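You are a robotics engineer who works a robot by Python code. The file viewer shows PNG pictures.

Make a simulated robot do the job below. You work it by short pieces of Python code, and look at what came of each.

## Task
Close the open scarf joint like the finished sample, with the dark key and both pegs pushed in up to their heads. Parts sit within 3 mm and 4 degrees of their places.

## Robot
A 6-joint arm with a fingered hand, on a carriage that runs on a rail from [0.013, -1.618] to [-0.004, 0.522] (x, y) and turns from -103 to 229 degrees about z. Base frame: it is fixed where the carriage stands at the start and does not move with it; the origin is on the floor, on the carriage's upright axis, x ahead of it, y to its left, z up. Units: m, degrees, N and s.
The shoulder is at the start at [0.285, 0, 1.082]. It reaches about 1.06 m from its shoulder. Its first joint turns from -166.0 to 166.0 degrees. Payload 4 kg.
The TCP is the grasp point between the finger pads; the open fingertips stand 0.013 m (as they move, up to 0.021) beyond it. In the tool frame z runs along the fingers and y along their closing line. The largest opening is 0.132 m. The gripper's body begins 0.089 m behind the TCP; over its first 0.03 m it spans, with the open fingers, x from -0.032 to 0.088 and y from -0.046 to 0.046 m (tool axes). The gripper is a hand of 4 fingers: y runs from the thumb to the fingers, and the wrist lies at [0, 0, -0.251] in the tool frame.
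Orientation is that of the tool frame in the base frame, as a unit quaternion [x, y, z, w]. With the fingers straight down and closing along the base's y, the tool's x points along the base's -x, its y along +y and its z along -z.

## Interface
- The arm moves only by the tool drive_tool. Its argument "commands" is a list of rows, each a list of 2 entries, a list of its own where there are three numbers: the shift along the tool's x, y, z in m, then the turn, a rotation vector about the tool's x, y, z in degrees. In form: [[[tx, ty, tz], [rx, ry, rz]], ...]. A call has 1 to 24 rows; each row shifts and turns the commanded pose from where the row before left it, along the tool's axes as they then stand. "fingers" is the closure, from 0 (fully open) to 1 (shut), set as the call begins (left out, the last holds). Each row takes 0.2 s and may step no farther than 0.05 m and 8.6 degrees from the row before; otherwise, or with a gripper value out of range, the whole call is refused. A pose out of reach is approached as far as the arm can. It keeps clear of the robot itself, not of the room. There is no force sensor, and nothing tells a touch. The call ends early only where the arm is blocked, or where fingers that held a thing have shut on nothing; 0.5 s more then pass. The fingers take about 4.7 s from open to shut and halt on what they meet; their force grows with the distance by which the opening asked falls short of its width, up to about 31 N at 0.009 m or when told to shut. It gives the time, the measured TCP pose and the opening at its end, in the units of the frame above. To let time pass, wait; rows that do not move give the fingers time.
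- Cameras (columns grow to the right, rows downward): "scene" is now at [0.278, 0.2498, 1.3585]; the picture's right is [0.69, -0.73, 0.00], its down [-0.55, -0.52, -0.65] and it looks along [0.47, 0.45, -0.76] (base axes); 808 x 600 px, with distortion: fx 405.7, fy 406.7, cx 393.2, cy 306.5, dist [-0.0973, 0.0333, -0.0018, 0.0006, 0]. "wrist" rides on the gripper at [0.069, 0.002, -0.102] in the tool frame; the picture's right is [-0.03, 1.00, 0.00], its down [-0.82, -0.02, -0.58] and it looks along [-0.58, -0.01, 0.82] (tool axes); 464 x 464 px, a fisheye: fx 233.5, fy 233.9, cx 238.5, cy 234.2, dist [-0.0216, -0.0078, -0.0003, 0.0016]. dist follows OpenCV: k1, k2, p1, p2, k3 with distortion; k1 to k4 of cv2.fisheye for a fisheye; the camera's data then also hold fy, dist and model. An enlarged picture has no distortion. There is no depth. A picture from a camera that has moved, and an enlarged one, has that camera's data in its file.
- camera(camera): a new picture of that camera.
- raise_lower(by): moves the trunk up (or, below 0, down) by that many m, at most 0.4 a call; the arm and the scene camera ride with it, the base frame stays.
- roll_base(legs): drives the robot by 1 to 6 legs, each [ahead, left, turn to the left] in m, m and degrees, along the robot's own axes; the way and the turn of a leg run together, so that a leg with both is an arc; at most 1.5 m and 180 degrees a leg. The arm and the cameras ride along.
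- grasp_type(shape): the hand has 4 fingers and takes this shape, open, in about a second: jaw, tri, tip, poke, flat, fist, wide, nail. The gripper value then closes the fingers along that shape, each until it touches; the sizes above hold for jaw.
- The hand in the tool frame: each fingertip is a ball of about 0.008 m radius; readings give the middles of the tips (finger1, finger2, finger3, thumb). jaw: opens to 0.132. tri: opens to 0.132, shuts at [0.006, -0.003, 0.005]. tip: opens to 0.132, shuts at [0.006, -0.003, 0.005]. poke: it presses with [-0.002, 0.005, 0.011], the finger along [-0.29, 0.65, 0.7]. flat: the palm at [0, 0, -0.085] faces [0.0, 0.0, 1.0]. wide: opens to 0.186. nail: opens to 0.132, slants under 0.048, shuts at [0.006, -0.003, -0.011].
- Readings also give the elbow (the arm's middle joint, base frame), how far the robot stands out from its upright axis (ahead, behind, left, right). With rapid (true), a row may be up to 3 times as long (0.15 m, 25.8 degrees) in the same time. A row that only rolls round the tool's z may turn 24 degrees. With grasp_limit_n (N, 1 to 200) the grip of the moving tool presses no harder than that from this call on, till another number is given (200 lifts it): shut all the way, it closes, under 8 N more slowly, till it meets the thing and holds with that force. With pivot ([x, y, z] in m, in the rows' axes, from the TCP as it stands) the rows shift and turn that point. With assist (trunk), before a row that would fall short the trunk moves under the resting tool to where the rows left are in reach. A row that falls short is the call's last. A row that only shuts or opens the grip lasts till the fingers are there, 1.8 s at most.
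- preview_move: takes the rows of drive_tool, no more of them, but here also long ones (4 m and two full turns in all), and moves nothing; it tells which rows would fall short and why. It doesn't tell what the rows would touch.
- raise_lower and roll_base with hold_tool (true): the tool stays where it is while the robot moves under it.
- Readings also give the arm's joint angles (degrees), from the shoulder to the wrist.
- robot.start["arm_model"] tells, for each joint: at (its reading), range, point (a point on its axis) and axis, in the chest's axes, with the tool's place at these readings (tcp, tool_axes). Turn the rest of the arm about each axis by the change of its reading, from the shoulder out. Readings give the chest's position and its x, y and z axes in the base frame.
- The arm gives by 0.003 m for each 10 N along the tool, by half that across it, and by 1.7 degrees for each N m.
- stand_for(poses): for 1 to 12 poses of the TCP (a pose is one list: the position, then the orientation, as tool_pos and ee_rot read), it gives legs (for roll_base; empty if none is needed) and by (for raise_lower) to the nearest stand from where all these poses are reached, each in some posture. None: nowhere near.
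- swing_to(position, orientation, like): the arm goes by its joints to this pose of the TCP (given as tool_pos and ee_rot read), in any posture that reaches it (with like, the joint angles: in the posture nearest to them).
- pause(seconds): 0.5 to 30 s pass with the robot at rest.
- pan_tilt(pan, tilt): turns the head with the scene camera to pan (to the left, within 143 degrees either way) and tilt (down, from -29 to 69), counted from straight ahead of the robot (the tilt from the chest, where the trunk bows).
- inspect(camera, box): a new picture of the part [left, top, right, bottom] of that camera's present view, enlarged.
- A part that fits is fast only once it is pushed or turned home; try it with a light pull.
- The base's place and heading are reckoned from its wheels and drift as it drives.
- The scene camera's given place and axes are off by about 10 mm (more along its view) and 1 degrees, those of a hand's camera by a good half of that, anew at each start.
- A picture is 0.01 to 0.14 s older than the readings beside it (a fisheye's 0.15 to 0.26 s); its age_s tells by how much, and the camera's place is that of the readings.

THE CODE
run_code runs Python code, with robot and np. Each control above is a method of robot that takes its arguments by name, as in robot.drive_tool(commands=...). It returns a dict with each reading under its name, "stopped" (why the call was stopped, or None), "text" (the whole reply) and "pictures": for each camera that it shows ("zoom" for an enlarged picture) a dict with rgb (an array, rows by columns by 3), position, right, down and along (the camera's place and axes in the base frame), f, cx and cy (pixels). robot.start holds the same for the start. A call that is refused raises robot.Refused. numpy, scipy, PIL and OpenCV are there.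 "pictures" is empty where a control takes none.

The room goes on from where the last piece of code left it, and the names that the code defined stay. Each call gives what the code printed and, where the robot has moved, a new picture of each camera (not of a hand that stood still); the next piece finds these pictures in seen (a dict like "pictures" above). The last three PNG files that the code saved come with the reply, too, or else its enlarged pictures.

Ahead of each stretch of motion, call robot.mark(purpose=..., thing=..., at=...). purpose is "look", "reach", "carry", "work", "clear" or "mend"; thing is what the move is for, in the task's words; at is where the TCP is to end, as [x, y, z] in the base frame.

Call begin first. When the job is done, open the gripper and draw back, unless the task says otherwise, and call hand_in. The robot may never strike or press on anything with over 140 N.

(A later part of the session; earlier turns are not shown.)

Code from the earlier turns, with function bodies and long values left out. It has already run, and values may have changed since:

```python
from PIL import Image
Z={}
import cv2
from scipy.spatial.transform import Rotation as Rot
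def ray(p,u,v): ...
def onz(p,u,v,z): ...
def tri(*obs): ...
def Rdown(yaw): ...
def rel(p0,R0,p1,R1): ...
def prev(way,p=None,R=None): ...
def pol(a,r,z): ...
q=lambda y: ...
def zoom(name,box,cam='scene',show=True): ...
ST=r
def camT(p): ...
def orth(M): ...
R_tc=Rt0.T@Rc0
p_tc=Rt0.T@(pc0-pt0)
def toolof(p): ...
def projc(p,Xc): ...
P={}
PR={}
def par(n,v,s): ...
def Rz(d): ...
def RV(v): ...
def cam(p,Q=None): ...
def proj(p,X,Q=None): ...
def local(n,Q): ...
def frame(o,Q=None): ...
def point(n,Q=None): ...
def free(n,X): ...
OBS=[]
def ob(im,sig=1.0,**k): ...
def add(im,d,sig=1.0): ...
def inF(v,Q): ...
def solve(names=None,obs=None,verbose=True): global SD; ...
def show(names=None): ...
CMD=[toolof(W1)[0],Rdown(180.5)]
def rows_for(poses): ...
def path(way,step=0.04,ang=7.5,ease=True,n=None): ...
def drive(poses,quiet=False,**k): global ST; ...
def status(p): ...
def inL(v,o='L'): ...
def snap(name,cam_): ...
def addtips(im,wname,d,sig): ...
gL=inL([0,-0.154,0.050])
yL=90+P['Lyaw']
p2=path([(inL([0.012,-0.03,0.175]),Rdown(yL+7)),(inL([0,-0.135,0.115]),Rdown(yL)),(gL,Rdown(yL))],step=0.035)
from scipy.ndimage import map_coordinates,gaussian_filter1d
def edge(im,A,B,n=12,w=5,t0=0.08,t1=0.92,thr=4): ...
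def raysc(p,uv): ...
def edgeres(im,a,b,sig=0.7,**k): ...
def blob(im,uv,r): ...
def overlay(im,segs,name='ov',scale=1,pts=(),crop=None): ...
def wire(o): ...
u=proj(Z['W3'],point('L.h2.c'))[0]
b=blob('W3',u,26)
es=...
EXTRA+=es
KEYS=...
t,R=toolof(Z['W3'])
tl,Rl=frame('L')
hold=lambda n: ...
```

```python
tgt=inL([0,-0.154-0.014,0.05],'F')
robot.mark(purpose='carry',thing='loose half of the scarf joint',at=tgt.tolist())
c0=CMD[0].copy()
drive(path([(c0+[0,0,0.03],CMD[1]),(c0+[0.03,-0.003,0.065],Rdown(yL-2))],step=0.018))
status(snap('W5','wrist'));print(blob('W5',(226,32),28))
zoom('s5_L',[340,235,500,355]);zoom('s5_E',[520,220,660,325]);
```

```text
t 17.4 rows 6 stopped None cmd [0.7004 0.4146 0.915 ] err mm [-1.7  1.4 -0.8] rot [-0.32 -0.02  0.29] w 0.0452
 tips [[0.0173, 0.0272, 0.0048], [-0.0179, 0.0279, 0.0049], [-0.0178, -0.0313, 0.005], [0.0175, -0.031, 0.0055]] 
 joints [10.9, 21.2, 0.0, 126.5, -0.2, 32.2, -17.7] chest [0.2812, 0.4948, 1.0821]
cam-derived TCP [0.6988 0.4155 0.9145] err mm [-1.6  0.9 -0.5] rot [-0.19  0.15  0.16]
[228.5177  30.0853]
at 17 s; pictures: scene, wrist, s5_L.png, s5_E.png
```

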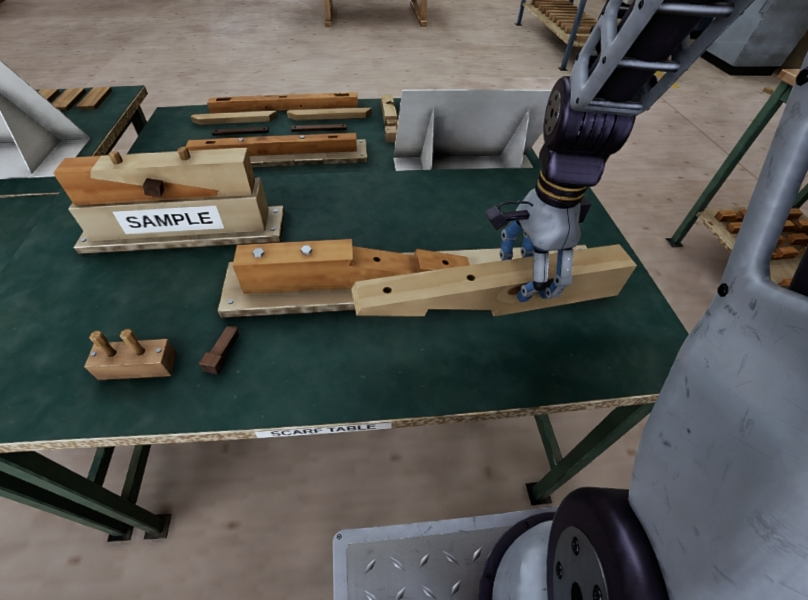

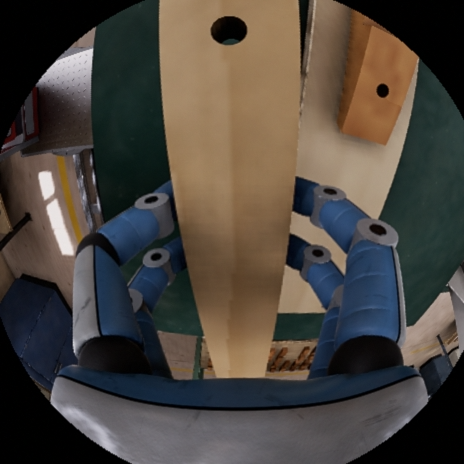

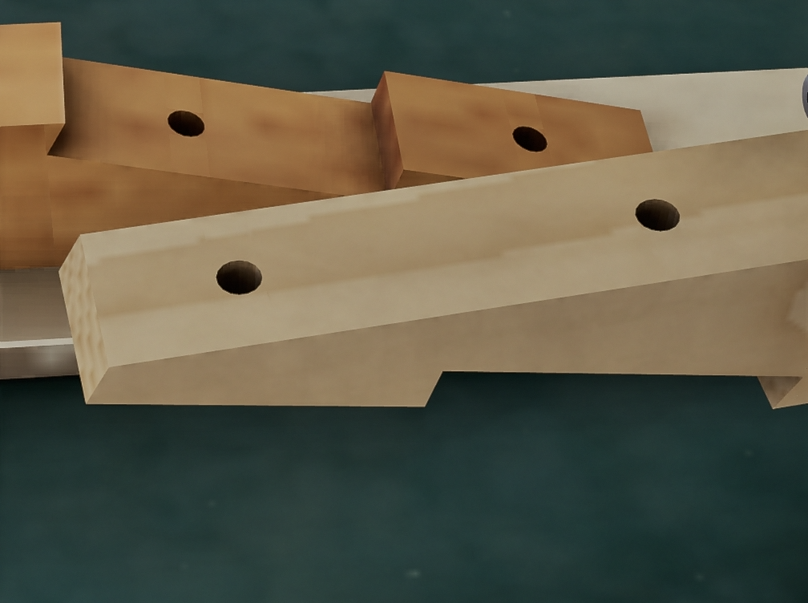

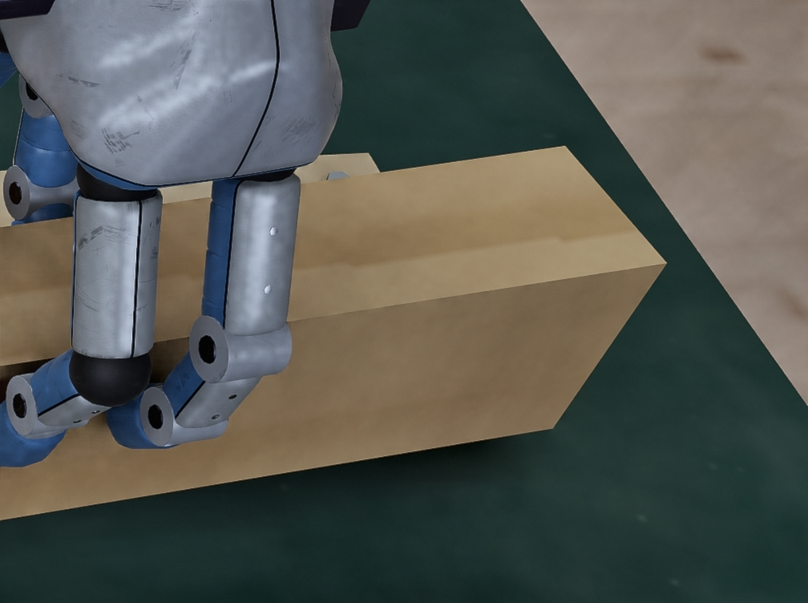

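```python
def vkey(p): return 'v%s%.1f_'%(p['cam'][0],p['state']['t'])
def cam(p,Q=None):
    Q=Q or P;c=p['cam']
    if '_T' not in p:
        pc,Rc=camT(p);p['_T']=(pc,orth(Rc))
    pc,Rc=p['_T']
    pc=pc+Rc@np.array([Q[c+'_t'+a] for a in 'xyz']);Rc=Rc@RV([Q[c+'_r'+a] for a in 'xyz'])
    k=vkey(p)
    if k+'tx' in Q: pc=pc+[Q[k+'t'+a] for a in 'xyz'];Rc=RV([Q[k+'r'+a] for a in 'xyz'])@Rc
    if p['state']['t']<1: D=Rz(Q['d_yaw']);pc=D@pc+[Q['d_x'],Q['d_y'],0];Rc=D@Rc
    return pc,Rc
def vnoise(im,sp=.0007,sr=.12):
    k=vkey(Z[im]);ns=[]
    for a in 'xyz': par(k+'t'+a,0,sp);par(k+'r'+a,0,sr);ns+=[k+'t'+a,k+'r'+a]
    return ns
for im in('w0','w1','W2','W3','W5'): vnoise(im)
OBS[:]=[o for o in OBS if o[0]!='W2']
def newpose(o,t,R):
    yaw=np.degrees(np.arctan2(-R[0,1],R[1,1]));rv=Rot.from_matrix(Rz(-yaw)@R).as_rotvec(degrees=True)
    for n,v,s in zip(('x','y','z','yaw','rx','ry'),(*t,yaw,rv[0],rv[1]),(.02,.02,.02,5,5,5)): par(o+n,v,s)
    return [o+n for n in('x','y','z','yaw','rx','ry')]
def wtool(im,Q=None):
    # tool pose that goes with the fitted wrist camera pose
    Q=Q or P;pc,Rc=cam(Z[im],Q);Rn=Rc@RV([Q['wrist_r'+a] for a in 'xyz']).T;pn=pc-Rn@np.array([Q['wrist_t'+a] for a in 'xyz']);Rt=Rn@R_tc.T;return pn-Rt@p_tc,Rt
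t3,R3=toolof(Z['W3']);tl,Rl=frame('L');t5,R5=toolof(Z['W5'])
n5=newpose('L5',t5+R5@R3.T@(tl-t3),R5@R3.T@Rl)
add('s5_L',{'L5.tip.n':(86,404),'L5.tip.f':(58.5,271),'L5.tb.n':(107,367),'L5.tb.f':(80,234.5),'L5.h1.c':blob('s5_L',(239,277),30),'L5.h2.c':blob('s5_L',(657,215),30),'L5.st.n':(425,407),'L5.sb.n':(443,371.5),'L5.over.n':(773,409),'F.h1.c':(186,123.5),'F.h2.c':(529.5,139),'F.over.f':(60.5,22.5),'F.st.f':(385,71)})
add('s5_E',{'L5.bt.n':(666.5,263.5),'L5.bt.f':(566,145.5),'L5.bb.n':(554,429)})
add('W5',{'L5.h2.c':blob('W5',(228,30),26),'F.h2.c':blob('W5',(383,91),11)},0.5)
solve(n5,verbose=False)
es=[edgeres('W5','L5.tb.n','L5.bt.n',t0=0.36,t1=0.8,n=8),edgeres('W5','L5.tb.f','L5.bt.f',t0=0.45,t1=0.8,n=8),edgeres('W5','F.tip.n','F.tip.f',n=3)]
EXTRA+=es
solve();show(KEYS+n5);show([n for n in P if n[0]=='v'])
for e in es: print(e(P)*0.7)
t,R=wtool('W5');tl,Rl=frame('L5');print('tcp in L',Rl.T@(t-tl),Rot.from_matrix(Rl.T@R@Rdown(90).T).as_rotvec(degrees=True))
```

```text
s0_a rms 0.66 mean [ 0.  -0.1] []
s_step rms 1.03 mean [-0.2  0.3] []
s0_b rms 0.61 mean [0.2 0. ] []
s_loose rms 0.26 mean [-0.2 -0. ] []
s0_plate rms 1.17 mean [-0.  -0.3] []
s0_pegs rms 0.33 mean [0.  0.2] []
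s_sample rms 0.60 mean [ 0.2 -0.5] []
s1_F rms 0.92 mean [ 0.1 -0. ] []
s1_L rms 0.55 mean [-0.  0.] []
s1_E rms 0.45 mean [-0.   0.1] []
s1_B rms 0.66 mean [0.  0.1] []
s1_P rms 0.54 mean [-0.2 -0.1] []
s1_S rms 0.39 mean [0.  0.4] []
w0 rms 0.51 mean [-0. -0.] []
w1 rms 0.55 mean [0.  0.1] []
w2a rms 0.48 mean [-0.1 -0. ] []
w2b rms 0.47 mean [ 0.1 -0. ] []
s2_h rms 2.69 mean [-0.2  0. ] []
W3 rms 0.27 mean [-0.2 -0.2] []
s5_L rms 0.59 mean [-0.1 -0.1] []
s5_E rms 0.87 mean [ 0.2 -0.1] []
W5 rms 1.12 mean [0.7 0.2] [('F.h2.c', [1.5, 0.5])]
scene_tx=0.0073(0.0012); scene_rx=-0.5171(0.0437); scene_ty=-0.0001(0.0008); scene_ry=1.5354(0.0971); scene_tz=0.0009(0.0023); scene_rz=-0.3327(0.1060); wrist_tx=0.0024(0.0023); wrist_rx=0.3081(0.0857); wrist_ty=0.0014(0.0012); wrist_ry=0.0427(0.1094); wrist_tz=-0.0018(0.0022); wrist_rz=0.1928(0.1437); zt=0.7977(0.0029); pl=0.0198(0.0003); W=0.0502(0.0002); H=0.0699(0.0003); Fx=0.8098(0.0027); Fy=0.5761(0.0009); Fyaw=0.1819(0.1375); Lx=0.6456(0.0023); Ly=0.5718(0.0007); Lyaw=9.1057(0.1373); Fs_back=0.3010(0.0010); Ls_back=-0.3310(0.0011); hs=0.0622(0.0002); L5x=0.6809(0.0024); L5y=0.5699(0.0007); L5z=0.8609(0.0027); L5yaw=6.9215(0.1506); L5rx=-0.2606(0.0848); L5ry=0.4946(0.2261)
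vw0.0_tx=0.0000(0.0007); vw0.0_rx=-0.0935(0.1092); vw0.0_ty=-0.0001(0.0007); vw0.0_ry=0.0468(0.0823); vw0.0_tz=-0.0001(0.0007); vw0.0_rz=-0.0076(0.0864); vw4.6_tx=0.0003(0.0007); vw4.6_rx=0.0171(0.1046); vw4.6_ty=0.0000(0.0007); vw4.6_ry=-0.0869(0.0840); vw4.6_tz=0.0001(0.0007); vw4.6_rz=0.0117(0.0958); vw9.0_tx=-0.0003(0.0006); vw9.0_rx=0.0356(0.0854); vw9.0_ty=0.0011(0.0007); vw9.0_ry=0.1215(0.1080); vw9.0_tz=-0.0001(0.0005); vw9.0_rz=-0.0270(0.0780); vw12.0_tx=-0.0001(0.0005); vw12.0_rx=0.0048(0.1080); vw12.0_ty=-0.0000(0.0005); vw12.0_ry=-0.0028(0.1168); vw12.0_tz=0.0006(0.0006); vw12.0_rz=0.0609(0.0843); vw17.4_tx=0.0002(0.0005); vw17.4_rx=-0.0147(0.1071); vw17.4_ty=-0.0007(0.0006); vw17.4_ry=-0.2075(0.1617); vw17.4_tz=-0.0004(0.0006); vw17.4_rz=-0.0434(0.0902)
[0.0514 0.0998 0.1709 0.209  0.1692 0.2419 0.2823 0.313 ]
[-0.2943 -0.2239 -2.8022 -0.1637  0.0618  0.1484  0.0848  0.16  ]
[ 0.2216 -0.2563 -0.459 ]
tcp in L [-0.0009 -0.1564  0.0525] [ 0.0499 -0.528   0.4514]
at 17 s; pictures: none, as the robot has not moved
```

```python
t,R=wtool('W5');tl,Rl=frame('L5');G=(Rl.T@(t-tl),Rl.T@R)
def toolfor(v):
    tf,Rf=frame('F');return tf+Rf@(np.array(v)+G[0]),Rf@G[1]
robot.mark(purpose='carry',thing='loose half of the scarf joint',at=toolfor([0,-.014,0])[0].tolist())
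a=toolfor([-0.025,-0.014,0.042]);b=toolfor([0,-0.014,0.022])
drive(path([a,b],step=0.022,ang=2))
def nm(i): return 'L%d'%i
status(snap('W6','wrist'))
zoom('s6_L',[340,200,500,320]);zoom('s6_E',[500,185,640,290]);
```

```text
t 19.2 rows 7 stopped None cmd [0.8094 0.4057 0.892 ] err mm [-1.3  0.4 -0.2] rot [-0.21  0.2   0.01] w 0.0452
 tips [[0.0173, 0.0272, 0.0048], [-0.0179, 0.0279, 0.0049], [-0.0178, -0.0313, 0.005], [0.0175, -0.031, 0.0055]] 
 joints [9.9, 33.6, 0.0, 107.8, -0.2, 38.2, -9.9] chest [0.2812, 0.4948, 1.0821]
cam-derived TCP [0.8086 0.4058 0.891 ] err mm [-0.8  0.2 -1. ] rot [-0.31  0.28  0.04]
at 19 s; pictures: scene, wrist, s6_L.png, s6_E.png
```

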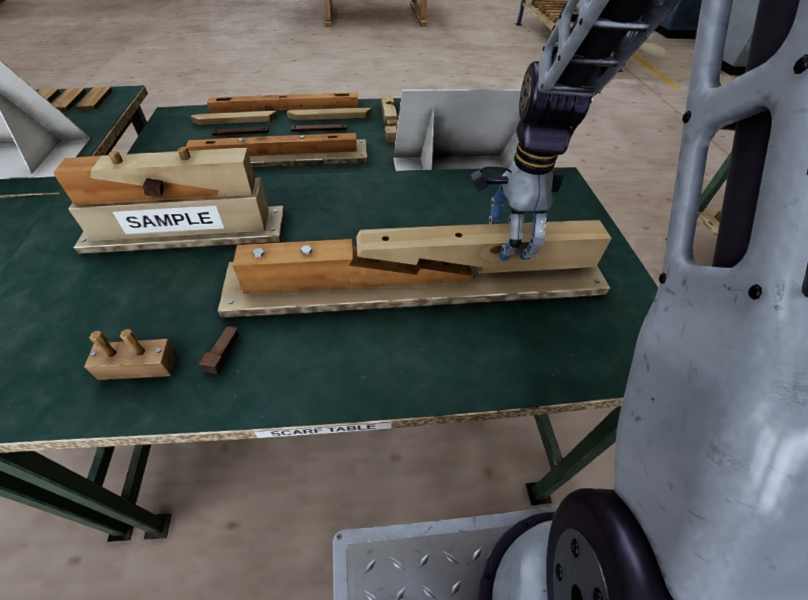

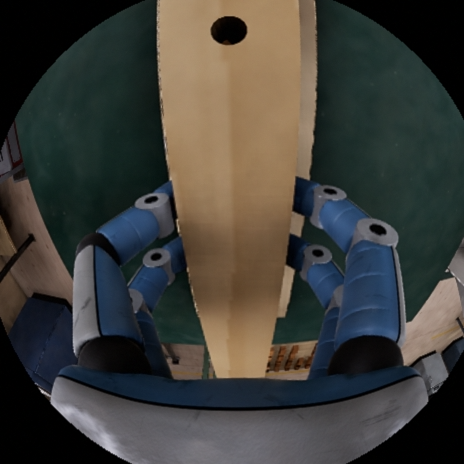

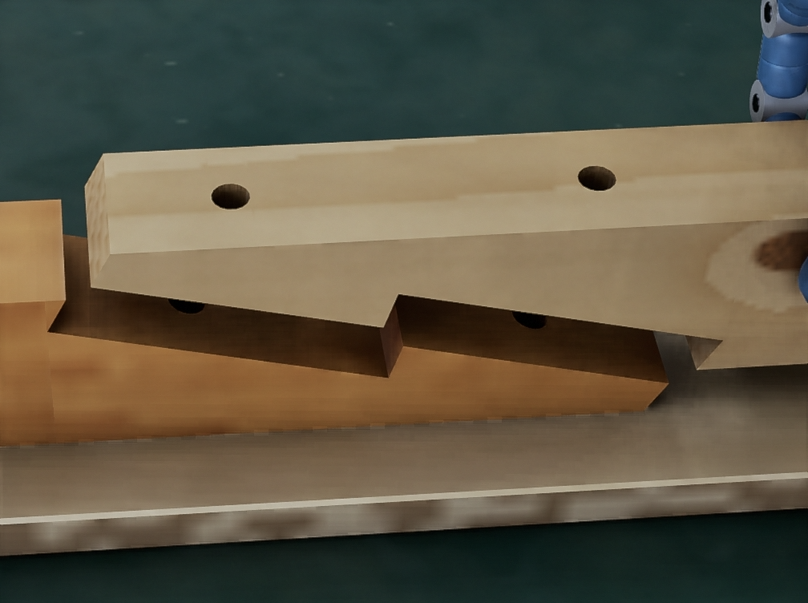

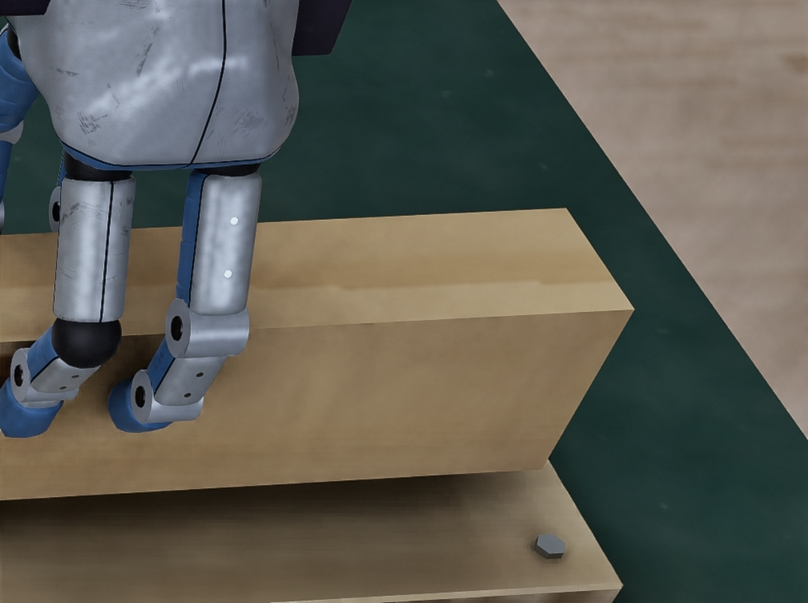

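```python
def inFpose(o):
    tf,Rf=frame('F');tl,Rl=frame(o);v=Rf.T@(tl-tf);rv=Rot.from_matrix(Rf.T@Rl).as_rotvec(degrees=True);print(o,'in F mm',(v*1e3).round(2),'rot',rv.round(2));return v,rv
t,R=toolof(Z['W6']);Rl=R@G[1].T;n6=newpose('L6',t-Rl@G[0],Rl);inFpose('L6')
add('s6_L',{'L6.tip.n':(91,287.5),'L6.tip.f':(85,185),'L6.tb.n':(109,254),'L6.tb.f':(103,153.5),'L6.h1.c':blob('s6_L',(230,196),26),'L6.h2.c':blob('s6_L',(597,178),26),'L6.st.n':(383,327.5),'L6.sb.n':(398.5,294.5),'L6.over.n':(699,370),'L6.root.n':(722,340),'F.over.f':(61,199.5),'F.over.n':(65.5,299.5),'F.root.n':(48,331),'F.sb.n':(388,377.5),'F.st.n':(403,346),'F.tip.n':(669,383),'F.tb.n':(647,409.5)})
add('s6_E',{'L6.bt.n':(633.5,309),'L6.bt.f':(567,208),'L6.bb.n':(543,469),'b2n':(551,543)})
add('W6',{'L6.h2.c':blob('W6',(228,30),26)},0.5);v6=vnoise('W6')
solve(n6+v6,verbose=False)
es=[edgeres('W6','L6.tb.n','L6.bt.n',t0=0.62,t1=0.75,n=5,w=3),edgeres('W6','L6.tb.f','L6.bt.f',t0=0.58,t1=0.66,n=4,w=3)]
EXTRA+=es
solve(verbose=False);show(KEYS+n6);inFpose('L6')
for e in es: print(e(P)*0.7)
t,R=wtool('W6');tl,Rl=frame('L6');print('tcp in L',Rl.T@(t-tl),Rot.from_matrix(Rl.T@R@Rdown(90).T).as_rotvec(degrees=True))
for o in OBS:
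    if o[0] in('s6_L','s6_E','W6'): print(o[1],(proj(Z[o[0]],point(o[1]))[0]-o[2]).round(1),end='; ')
show([n for n in P if n[1:3] in('s_','z_')])
```

```text
L6 in F mm [ -1.2  -14.12  20.2 ] rot [-0.31  0.28  0.04]
scene_tx=0.0073(0.0012); scene_rx=-0.5049(0.0427); scene_ty=-0.0001(0.0007); scene_ry=1.5273(0.0941); scene_tz=0.0013(0.0022); scene_rz=-0.3311(0.1025); wrist_tx=0.0025(0.0022); wrist_rx=0.3010(0.0854); wrist_ty=0.0013(0.0012); wrist_ry=0.0602(0.1083); wrist_tz=-0.0015(0.0021); wrist_rz=0.1799(0.1412); zt=0.7976(0.0026); pl=0.0199(0.0003); W=0.0502(0.0002); H=0.0699(0.0003); Fx=0.8099(0.0024); Fy=0.5762(0.0008); Fyaw=0.1873(0.1332); Lx=0.6459(0.0021); Ly=0.5719(0.0007); Lyaw=9.1091(0.1331); Fs_back=0.3009(0.0009); Ls_back=-0.3309(0.0010); hs=0.0622(0.0002); L6x=0.8086(0.0024); L6y=0.5608(0.0008); L6z=0.8383(0.0025); L6yaw=0.1867(0.1584); L6rx=-0.2937(0.0999); L6ry=0.3421(0.2821)
L6 in F mm [ -1.32 -15.34  20.84] rot [-0.29  0.34 -0.  ]
[-0.3629  0.5651  0.9202  0.2614 -0.7042]
[ 0.1328 -0.0638  0.0422  0.0322]
tcp in L [-0.0008 -0.1557  0.0516] [ 0.0267 -0.5909  0.5662]
L6.tip.n [-0.5 -0.8]; L6.tip.f [-0.3  1.5]; L6.tb.n [ 0.8 -0.2]; L6.tb.f [-0.1  0.1]; L6.h1.c [-0.   0.1]; L6.h2.c [0.2 0.2]; L6.st.n [ 0.3 -0. ]; L6.sb.n [0.2 0. ]; L6.over.n [-1.6 -0.5]; L6.root.n [-1.4 -0.9]; F.over.f [-0.2 -0.3]; F.over.n [-0.   0.4]; F.root.n [-0.6  0.3]; F.sb.n [-0.1  0.1]; F.st.n [0.2 0.1]; F.tip.n [-0.5  0.4]; F.tb.n [-1.1  0.5]; L6.bt.n [1.8 0.1]; L6.bt.f [-0.4  0.3]; L6.bb.n [0.2 0. ]; b2n [-1.1  0.5]; L6.h2.c [-0.2  0.1]; Fs_back=0.3009(0.0009); Fs_over=0.1037(0.0003); Fs_root=0.1105(0.0004); Fz_root=0.0558(0.0003); Fs_sb=-0.0074(0.0002); Fz_sb=0.0245(0.0003); Fs_st=-0.0116(0.0002); Fz_st=0.0399(0.0003); Fs_tip=-0.1105(0.0004); Fz_tip=0.0136(0.0003); Fs_tb=-0.1045(0.0004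); Fs_h1=0.0600(0.0500); Fs_h2=-0.0600(0.0500); Ls_back=-0.3309(0.0010); Ls_over=-0.1040(0.0004); Ls_root=-0.1096(0.0006); Lz_root=0.0148(0.0006); Ls_sb=0.0071(0.0002); Lz_sb=0.0448(0.0003); Ls_st=0.0114(0.0002); Lz_st=0.0297(0.0003); Ls_tip=0.1103(0.0003); Lz_tip=0.0558(0.0003); Ls_tb=0.1033(0.0003)
at 19 s; pictures: none, as the robot has not moved
```

```python
def cmdfor(o,v,rv=(0,0,0)):
    # command that takes the held half from its measured pose o to the pose v, rv in the fixed half's frame
    tf,Rf=frame('F');tl,Rl=frame(o);D=Rf@RV(rv)@Rl.T
    return tf+Rf@np.array(v)+D@(CMD[0]-tl),D@CMD[1]
ps=[cmdfor('L6',v) for v in([0,-.0135,.016],[0,-.0135,.009],[0,-.013,.0035],[0,-.011,.0012],[0,-.007,.0008],[0,-.003,.0006])]
drive(ps)
status(snap('W7','wrist'));print(blob('W7',(228,30),26))
zoom('s7_L',[340,205,500,325]);zoom('s7_E',[495,195,635,300]);
```

```text
t 20.9 rows 6 stopped None cmd [0.8104 0.4177 0.8709] err mm [-2.   1.8  1.1] rot [-0.1  -0.02  0.18] w 0.0452
 tips [[0.0173, 0.0272, 0.0048], [-0.0179, 0.0279, 0.0049], [-0.0178, -0.0313, 0.005], [0.0175, -0.031, 0.0055]] 
 joints [8.7, 35.4, 0.0, 109.0, 0.5, 34.9, -9.4] chest [0.2811, 0.4948, 1.0821]
cam-derived TCP [0.8084 0.4186 0.8715] err mm [-1.9  0.9  0.5] rot [-0.23  0.21  0.17]
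[228.7132  30.1624]
at 21 s; pictures: scene, wrist, s7_L.png, s7_E.png
```

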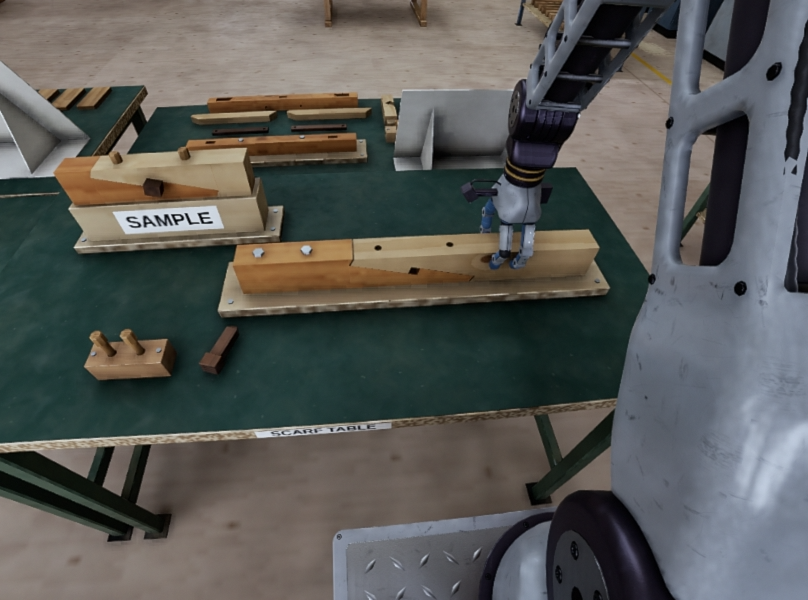

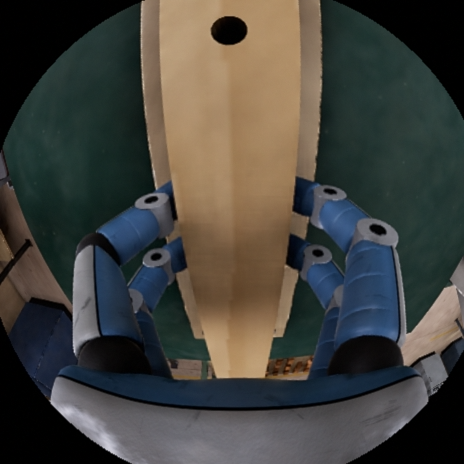

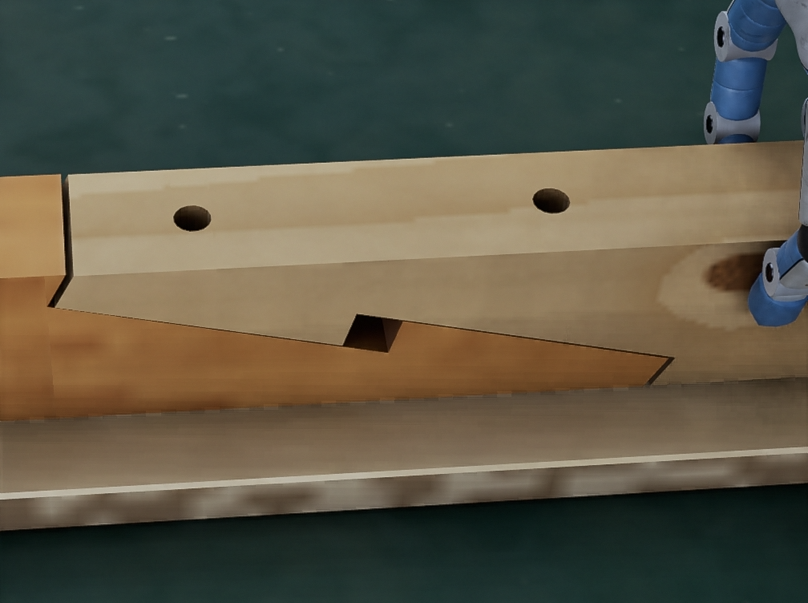

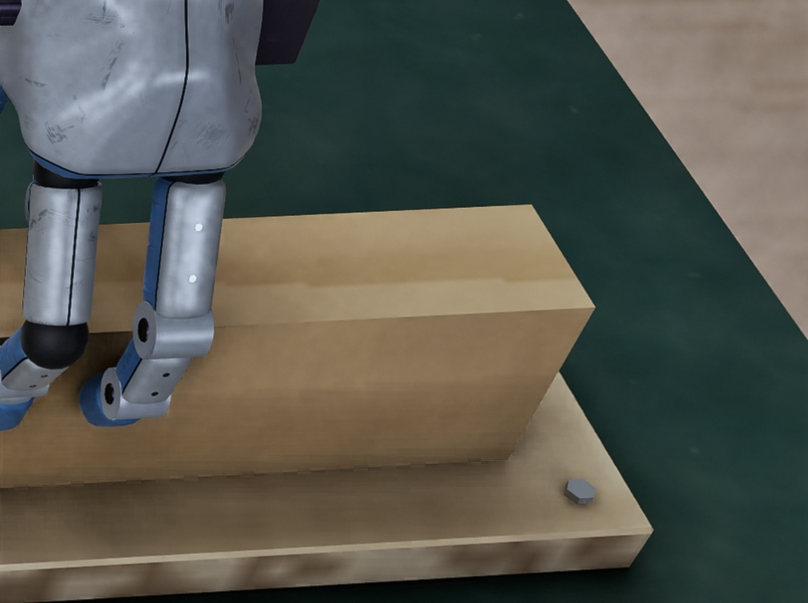

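```python
def fitL(o,ims,init=None):
    tf,Rf=frame('F');ns=newpose(o,tf+Rf@np.array(init if init is not None else [0,0,0.]),Rf)
    global EXTRA
    keep=EXTRA;L,E=ims
    for it,w in enumerate((7,3)):
        obs=[(L,o+'.h%d.c'%i,blob(L,proj(Z[L],point(o+'.h%d.c'%i))[0],28),0.4) for i in(1,2)]
        EXTRA=[edgeres(L,o+'.tb.f',o+'.bt.f',t0=.02,t1=.42,n=10,w=w),edgeres(L,o+'.tb.n',o+'.bt.n',t0=.02,t1=.42,n=10,w=w,thr=2),edgeres(E,o+'.tb.f',o+'.bt.f',t0=.8,t1=.98,n=6,w=w),edgeres(E,o+'.tb.n',o+'.bt.n',t0=.8,t1=.98,n=6,w=w,thr=2),edgeres(E,o+'.bt.n',o+'.bt.f',n=4,w=w),edgeres(E,o+'.bt.n',o+'.bb.n',t1=.35,n=3,w=w),edgeres(L,o+'.st.n',o+'.sb.n',t0=.3,t1=.7,n=3,w=w),edgeres(L,o+'.sb.n',o+'.root.n',t0=.03,t1=.1,n=3,w=w)]
        solve(ns,obs,verbose=False)
    print('edge rms',np.sqrt(np.mean(np.concatenate([e(P) for e in EXTRA])**2))*.7);EXTRA=keep
    return inFpose(o)
fitL('L7',('s7_L','s7_E'),[-.001,-.002,.001]);show(['L7'+n for n in('x','y','z','yaw','rx','ry')])
print(edgeres('s7_L','F.over.f','F.bt.f',t0=.02,t1=.09,n=4)(P)*.7)
zoom('s7_j',[335,232,375,272]);
```

```text
edge rms 0.08632476617320474
L7 in F mm [ 0.3  -2.3   0.15] rot [-0.08 -0.49  0.01]
L7x=0.8102(0.0009); L7y=0.5739(0.0003); L7z=0.8176(0.0008); L7yaw=0.1966(0.1267); L7rx=-0.0825(0.1174); L7ry=-0.4875(0.1426)
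[0.5136 0.5489 0.6544 0.6543]
at 21 s; pictures: s7_j.png
```

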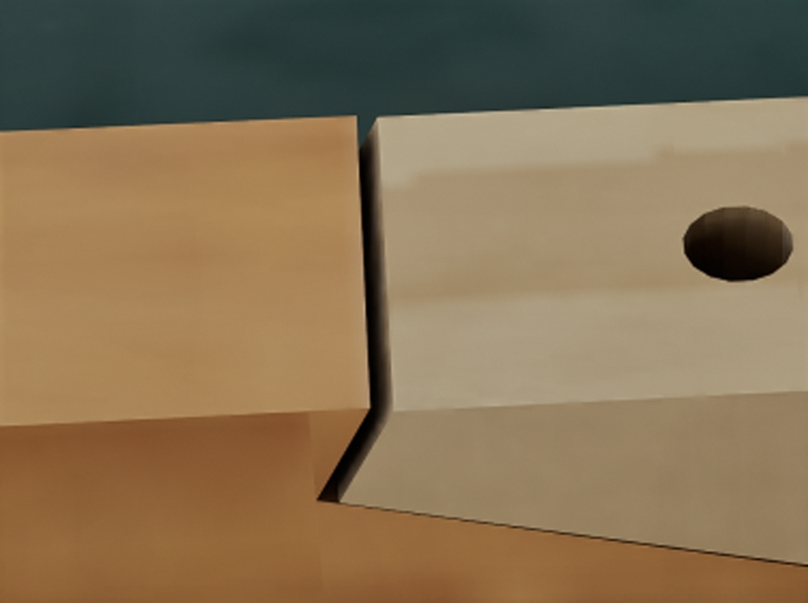

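```python
ps=[cmdfor('L7',[0.0002,-0.0005,0],(0,-.3,0)),cmdfor('L7',[0.0002,0.0013,-0.0004],(0,-.2,0))]
robot.mark(purpose='work',thing='loose half of the scarf joint',at=ps[-1][0].tolist())
drive(ps)
status(snap('W8','wrist'));print(blob('W8',(228,30),26))
zoom('s8_L',[340,205,500,325]);zoom('s8_E',[495,195,635,300],show=False);zoom('s8_j',[335,232,375,272]);
fitL('L8',('s8_L','s8_E'));
```

```text
t 21.6 rows 2 stopped None cmd [0.8105 0.4213 0.8701] err mm [-1.2  0.7  1.3] rot [-0.18 -0.31  0.19] w 0.0452
 tips [[0.0173, 0.0272, 0.0048], [-0.0179, 0.0279, 0.0049], [-0.0178, -0.0313, 0.005], [0.0175, -0.031, 0.0055]] 
 joints [8.4, 35.4, 0.0, 108.9, 0.5, 35.0, -9.0] chest [0.2811, 0.4947, 1.0821]
cam-derived TCP [0.8085 0.4205 0.871 ] err mm [-2.  -0.7  0.8] rot [-0.24 -0.1   0.  ]
[228.6757  30.1705]
edge rms 0.08924579776101982
L8 in F mm [0.96 0.06 0.13] rot [-0.08 -0.39 -0.02]
at 22 s; pictures: scene, wrist, s8_L.png, s8_j.png
```

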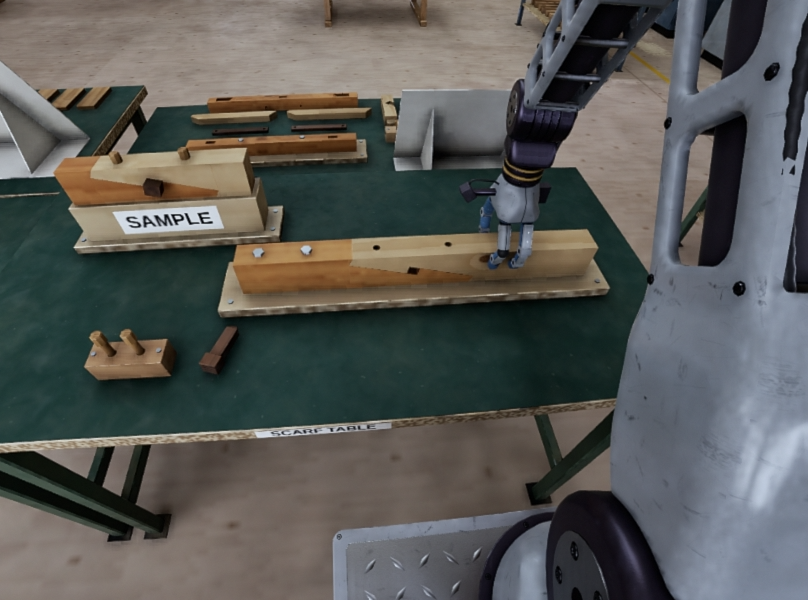

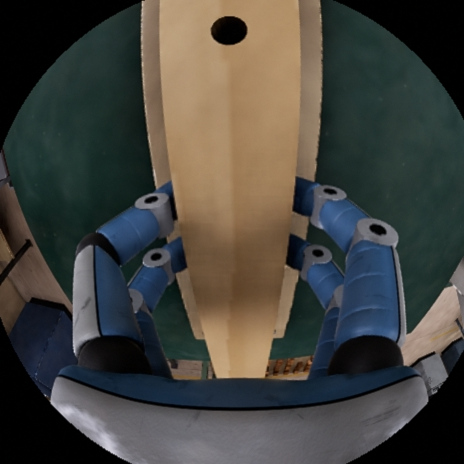

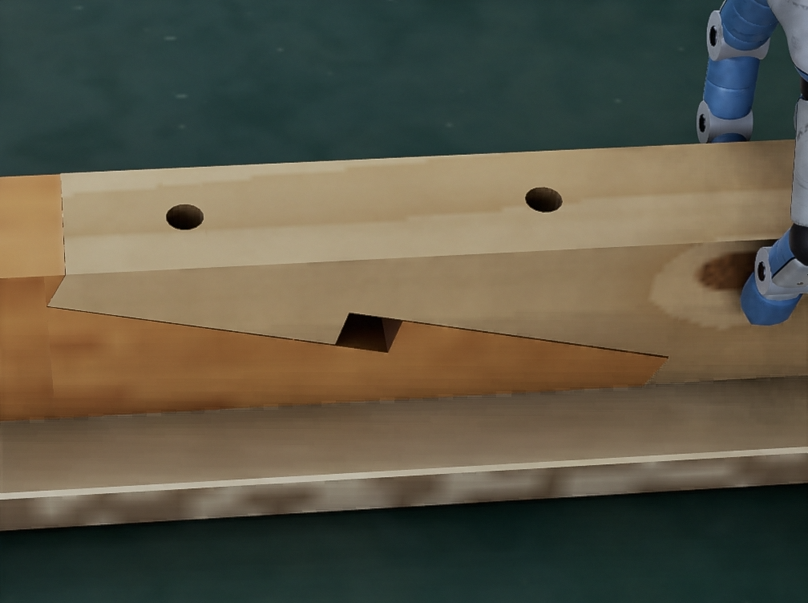

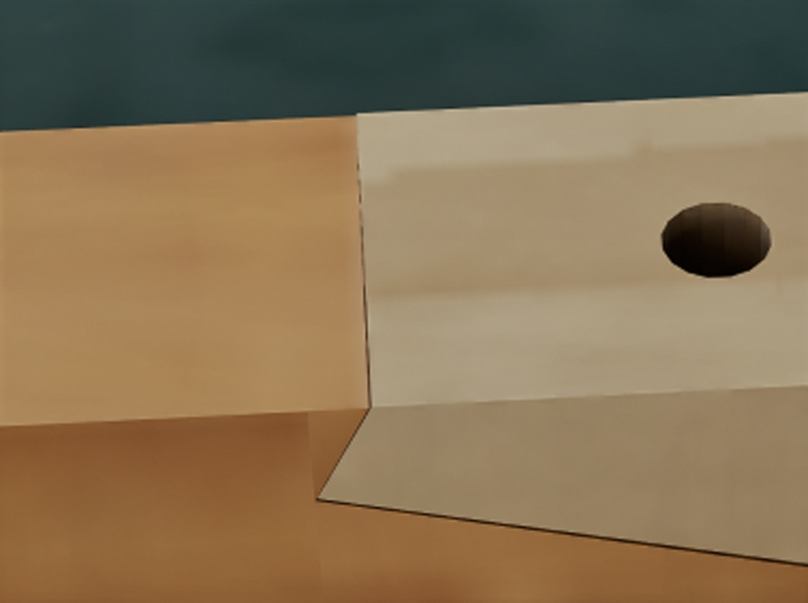

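```python
for n,v in [('khl',.02),('khw',.026),('khh',.022),('ksw',.019),('ksh',.015),('ksl',.06),('ktl',.01),('ktw',.008),('kth',.005)]: par(n,v,.01)
# key frame: origin under the head's shoulder on the axis, x to the tip, y left, z up
def klocal(k,Q):
    sec,lr,tb=k[0],k[1],k[2];sy=1 if lr=='l' else -1;sz=1 if tb=='t' else -1
    x,w,h={'b':(-Q['khl'],Q['khw'],Q['khh']),'f':(0,Q['khw'],Q['khh']),'r':(0,Q['ksw'],Q['ksh']),'s':(Q['ksl'],Q['ksw'],Q['ksh']),'t':(Q['ksl']+Q['ktl'],Q['ktw'],Q['kth'])}[sec]
    return np.array([x,sy*w/2,sz*h/2])
_local=local
def local(n,Q):
    return klocal(n.split('.')[1],Q) if n[0]=='K' else _local(n,Q)
def kwire(o):
    s=[]
    for sec in 'bfrst':
        c=[sec+x for x in('lt','rt','rb','lb')];s+=[(o+'.'+c[i],o+'.'+c[(i+1)%4]) for i in range(4)]
    for a,b in('bf','rs','st'): s+=[(o+'.'+a+x,o+'.'+b+x) for x in('lt','rt','rb','lb')]
    return s
nk=newpose('K',[.655,.90,.811],Rz(-20))
add('s1_K',{'K.blt':(205.5,422),'K.brt':(357,457),'K.frt':(423,352),'K.flt':(274,320),'K.blb':(250,497),'K.brb':(394,529),'K.frb':(458,427),'K.slt':(476,81),'K.srt':(576,100),'K.tlt':(537,73),'K.trt':(578,82),'K.srb':(596,153)},1.5)
add('s0_key',{'K.blt':(116,263),'K.brt':(171,357),'K.frt':(299,323),'K.flt':(244,233),'K.brb':(190,464),'K.frb':(312,431),'K.blb':(135,372),'K.slt':(590,185),'K.srt':(629,247),'K.tlt':(651,221),'K.trt':(667,246),'K.srb':(637,322),'K.trb':(668,272)},1.5)
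kd=['khl','khw','khh','ksw','ksh','ksl','ktl','ktw','kth']
keep=EXTRA;EXTRA=[];solve(nk+kd,[o for o in OBS if o[1][0]=='K']);EXTRA=keep;show(nk+kd)
overlay('s1_K',kwire('K'))
```

```text
s1_K rms 1.73 mean [-0.1  0.2] []
s0_key rms 2.23 mean [ 0.1 -0.3] [('K.brt', [-2.3, -3.0]), ('K.trb', [1.3, -4.3])]
Kx=0.6581(0.0002); Ky=0.9067(0.0002); Kz=0.8081(0.0002); Kyaw=-18.4715(0.1954); Krx=-0.1827(0.4181); Kry=3.5291(0.2119); khl=0.0214(0.0002); khw=0.0274(0.0002); khh=0.0217(0.0002); ksw=0.0192(0.0003); ksh=0.0153(0.0003); ksl=0.0586(0.0002); ktl=0.0082(0.0002); ktw=0.0082(0.0004); kth=0.0044(0.0005)
at 22 s; pictures: ov.png
```

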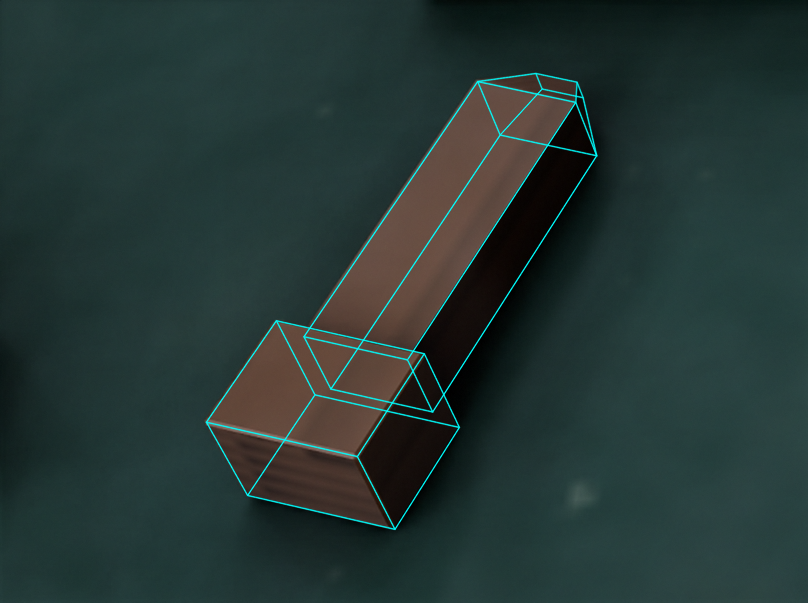

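```python
def cray(im,u,v):
    pc,Rc=cam(Z[im]);return pc,Rc@raysc(Z[im],[(u,v)])[0]
def hit(im,uv,p0,n):
    o,d=cray(im,*uv);n=np.array(n,float);return o+d*((np.array(p0)-o)@n)/(d@n)
for im,pts in(('W7',[(379,229),(330,191),(152,199)]),('W3',[(401,237),(365,196),(120,202)])):
    t,R=wtool(im)
    print(im,[ (R.T@(hit(im,uv,t+R@[0.028,0,0],R[:,0])-t)).round(4) for uv in pts])
print('holder',[hit('s1_P',uv,[0,0,P['zt']],[0,0,1]) for uv in((721,459),(770,295),(161,498))],hit('s1_P',(644,366),[0,0,P['zt']+.04],[0,0,1]))
show([n for n in P if n[:2] in('hb','pg')])
gK=inL([0.007,0,0],'K');print(gK)
```

```text
W7 [array([ 0.028 ,  0.0531, -0.0447]), array([ 0.028 ,  0.0442, -0.0142]), array([ 0.028 , -0.0335, -0.0178])]
W3 [array([ 0.028 ,  0.0604, -0.0499]), array([ 0.028 ,  0.0607, -0.0182]), array([ 0.028 , -0.0496, -0.0183])]
holder [array([0.6363, 0.9779, 0.7976]), array([0.6794, 0.9779, 0.7976]), array([0.636 , 1.0956, 0.7976])] [0.6359 0.9775 0.8376]
hb1_x=0.6583(0.0000); hb1_y=1.0888(0.0000); hb1_z=0.8387(0.0000); hb2_x=0.6585(0.0000); hb2_y=0.9861(0.0000); hb2_z=0.8388(0.0000); pg1_x=0.6583(0.0000); pg1_y=1.0596(0.0000); pg1_z=0.8860(0.0000); pg2_x=0.6586(0.0000); pg2_y=1.0144(0.0000); pg2_z=0.8860(0.0000)
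[0.6648 0.9044 0.8076]
at 22 s; pictures: none, as the robot has not moved
```

```python
robot.mark(purpose='clear',thing='loose half of the scarf joint',at=(CMD[0]+[0,0,.07]).tolist())
drive(hold(1),fingers=0.47)
c0=CMD[0].copy();yK=180+P['Kyaw']
drive(path([(c0+[0,0,.045],CMD[1]),(c0+[-.008,.025,.075],Rdown(94))],step=.03),quiet=True)
robot.mark(purpose='reach',thing='dark key',at=(gK+[0,0,.006]).tolist())
drive(path([(np.array([.72,.72,.965]),Rdown(140)),(gK+[.003,-.02,.125],Rdown(yK)),(gK+[0,0,.055],Rdown(yK))],step=.042),fingers=0.66)
status(snap('W9','wrist'))
zoom('s9_L',[340,205,500,325],show=False);zoom('s9_E',[495,195,635,300],show=False);fitL('L9',('s9_L','s9_E'))
zoom('s9_K',[130,270,290,390]);zoom('w9_K',[165,120,315,270],'wrist');
```

```text
t 22.9 rows 1 stopped None cmd [0.8105 0.4213 0.8701] err mm [-1.5  1.8  0.3] rot [-0.1  -0.23  0.19] w 0.0696
 tips [[0.0187, 0.0431, 0.0049], [-0.0184, 0.043, 0.0043], [-0.0178, -0.0424, 0.0054], [0.0176, -0.0434, 0.0053]] 
 joints [8.3, 35.5, 0.0, 108.9, 0.7, 34.8, -9.1] chest [0.2811, 0.4949, 1.0822]
t 24.1 rows 4 stopped None cmd [0.8025 0.4463 0.9451] err mm [0.9 1.2 1.5] rot [-0.17  0.16 -0.11] w 0.0695
t 27.6 rows 15 stopped None cmd [0.6648 0.9044 0.8626] err mm [0.7 1.4 0.4] rot [ 0.    0.   -0.17] w 0.045
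 tips [[0.0178, 0.0298, 0.0044], [-0.0186, 0.0307, 0.0048], [-0.0178, -0.0303, 0.0048], [0.0181, -0.0301, 0.0046]] 
 joints [-46.4, 39.3, 0.0, 102.5, -0.1, 38.1, -24.4] chest [0.2811, 0.4948, 1.0822]
cam-derived TCP [0.6654 0.9052 0.8624] err mm [ 0.6  0.7 -0.2] rot [-0.13 -0.03 -0.22]
no edge s9_E L9.bt.n L9.bt.f
no edge s9_L L9.st.n L9.sb.n
no edge s9_L L9.sb.n L9.root.n
no edge s9_E L9.bt.n L9.bt.f
no edge s9_E L9.bt.n L9.bb.n
no edge s9_L L9.st.n L9.sb.n
no edge s9_L L9.sb.n L9.root.n
edge rms 1.3520615899157806
L9 in F mm [ 3.87  3.06 -3.15] rot [-5.33  1.1  -6.65]
at 28 s; pictures: scene, wrist, s9_K.png, w9_K.png
```

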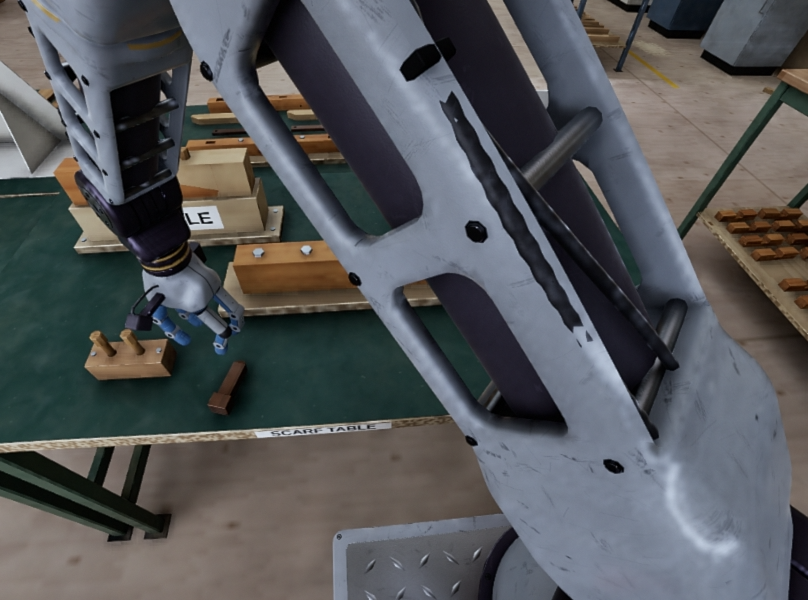

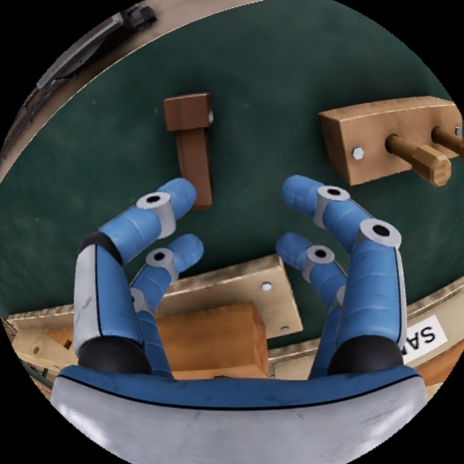

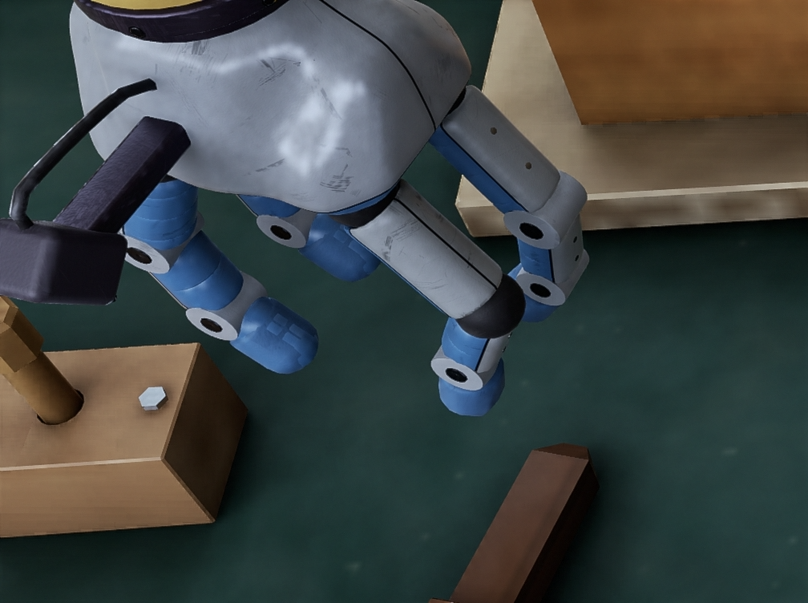

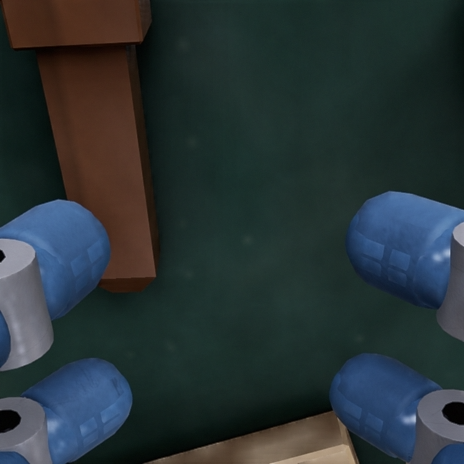

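```python
for n in [n for n in P if n.startswith('L9')]: del P[n],PR[n]
zoom('s9_K2',[188,355,268,420]);zoom('w9_K2',[125,85,255,215],'wrist');zoom('w9_J',[0,290,110,400],'wrist');
```

```text
at 28 s; pictures: s9_K2.png, w9_K2.png, w9_J.png
```

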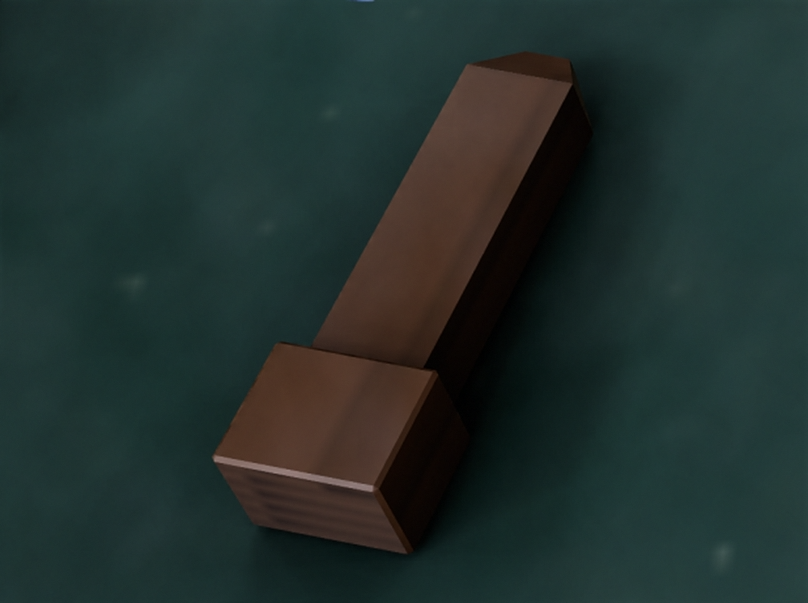

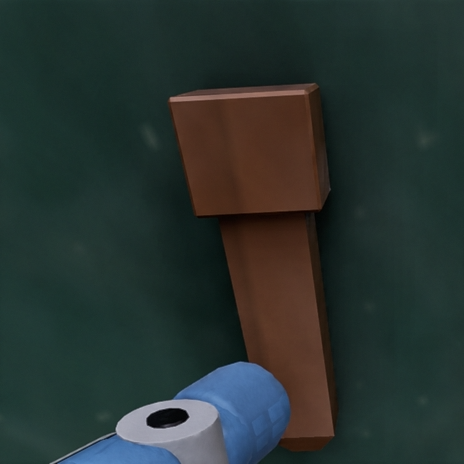

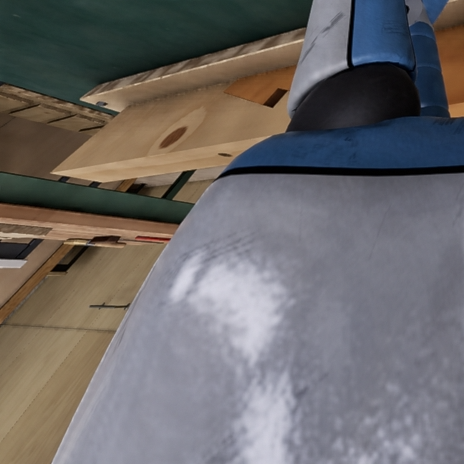

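```python
nk2=newpose('K2',[.61,.895,.808],Rz(-15)@RV([0,3.5,0]))
add('s9_K2',{'K2.blt':(212,458),'K2.brt':(376,489),'K2.frt':(437,370),'K2.flt':(276,341),'K2.blb':(254,525),'K2.brb':(411,555),'K2.slt':(467,65),'K2.srt':(572,83),'K2.tlt':(525,52),'K2.trt':(569,59),'K2.srb':(592,131)},1.5)
add('w9_K2',{'K2.blt':(168,98),'K2.brt':(307,92),'K2.flt':(195,217),'K2.frt':(321,210),'K2.srt':(333,436)},1.0)
v9=vnoise('W9')
t,R=toolof(Z['W9']);ft=np.array(ST['fingertips'])
for im in('w9_K','s9_K'): print(im,Z[im]['f'],proj(Z[im],t+ft@R.T).round(1).tolist(),(0.008*Z[im]['f']/((t+ft@R.T-cam(Z[im])[0])@cam(Z[im])[1])[:,2]).round(1))
zoom('w9_P',[320,90,464,200],'wrist');zoom('w9_B',[220,245,320,345],'wrist')
print({n:proj(Z['w9_P'],point(n))[0].round(1).tolist() for n in('hb2','hb1','pg2')},{n:proj(Z['w9_B'],point(n))[0].round(1).tolist() for n in('b1n','b1f','F.bb.n')})
keep=EXTRA;EXTRA=[];solve(nk2,[o for o in OBS if o[1][:2]=='K2']);EXTRA=keep;show(nk2)
```

```text
w9_K 630.8 [[368.0, 244.6], [355.1, 396.0], [78.4, 399.8], [48.2, 251.3]] [42.9 36.3 36.2 42.6]
s9_K 1916.2 [[283.5, 354.1], [344.9, 263.2], [518.1, 303.2], [460.4, 395.3]] [25.8 24.9 25.2 26.2]
{'hb2': [96.4, 415.0], 'hb1': [338.0, 332.5], 'pg2': [246.9, 423.9]} {'b1n': [190.5, 183.8], 'b1f': [277.0, 374.0], 'F.bb.n': [132.3, 239.3]}
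s9_K2 rms 15.86 mean [ 2.3 -3.9] [('K2.blt', [18.9, -8.5]), ('K2.frt', [-3.8, 6.7]), ('K2.flt', [15.2, -2.4]), ('K2.blb', [15.8, -31.3]), ('K2.brb', [-0.5, -22.9]), ('K2.slt', [2.5, 3.8]), ('K2.srt', [-7.6, 10.4]), ('K2.trt', [-5.3, 3.1]), ('K2.srb', [-7.8, -1.7])]
w9_K2 rms 125.30 mean [ 54.7 -17.9] [('K2.blt', [198.8, 3.0]), ('K2.brt', [-38.1, 11.6]), ('K2.flt', [175.5, -28.0]), ('K2.frt', [-42.5, -19.2]), ('K2.srt', [-20.1, -56.9])]
K2x=0.6178(0.0008); K2y=0.9020(0.0006); K2z=0.7538(0.0015); K2yaw=-19.0608(0.2614); K2rx=2.8807(0.8900); K2ry=-3.9669(0.4734)
at 28 s; pictures: w9_P.png, w9_B.png
```

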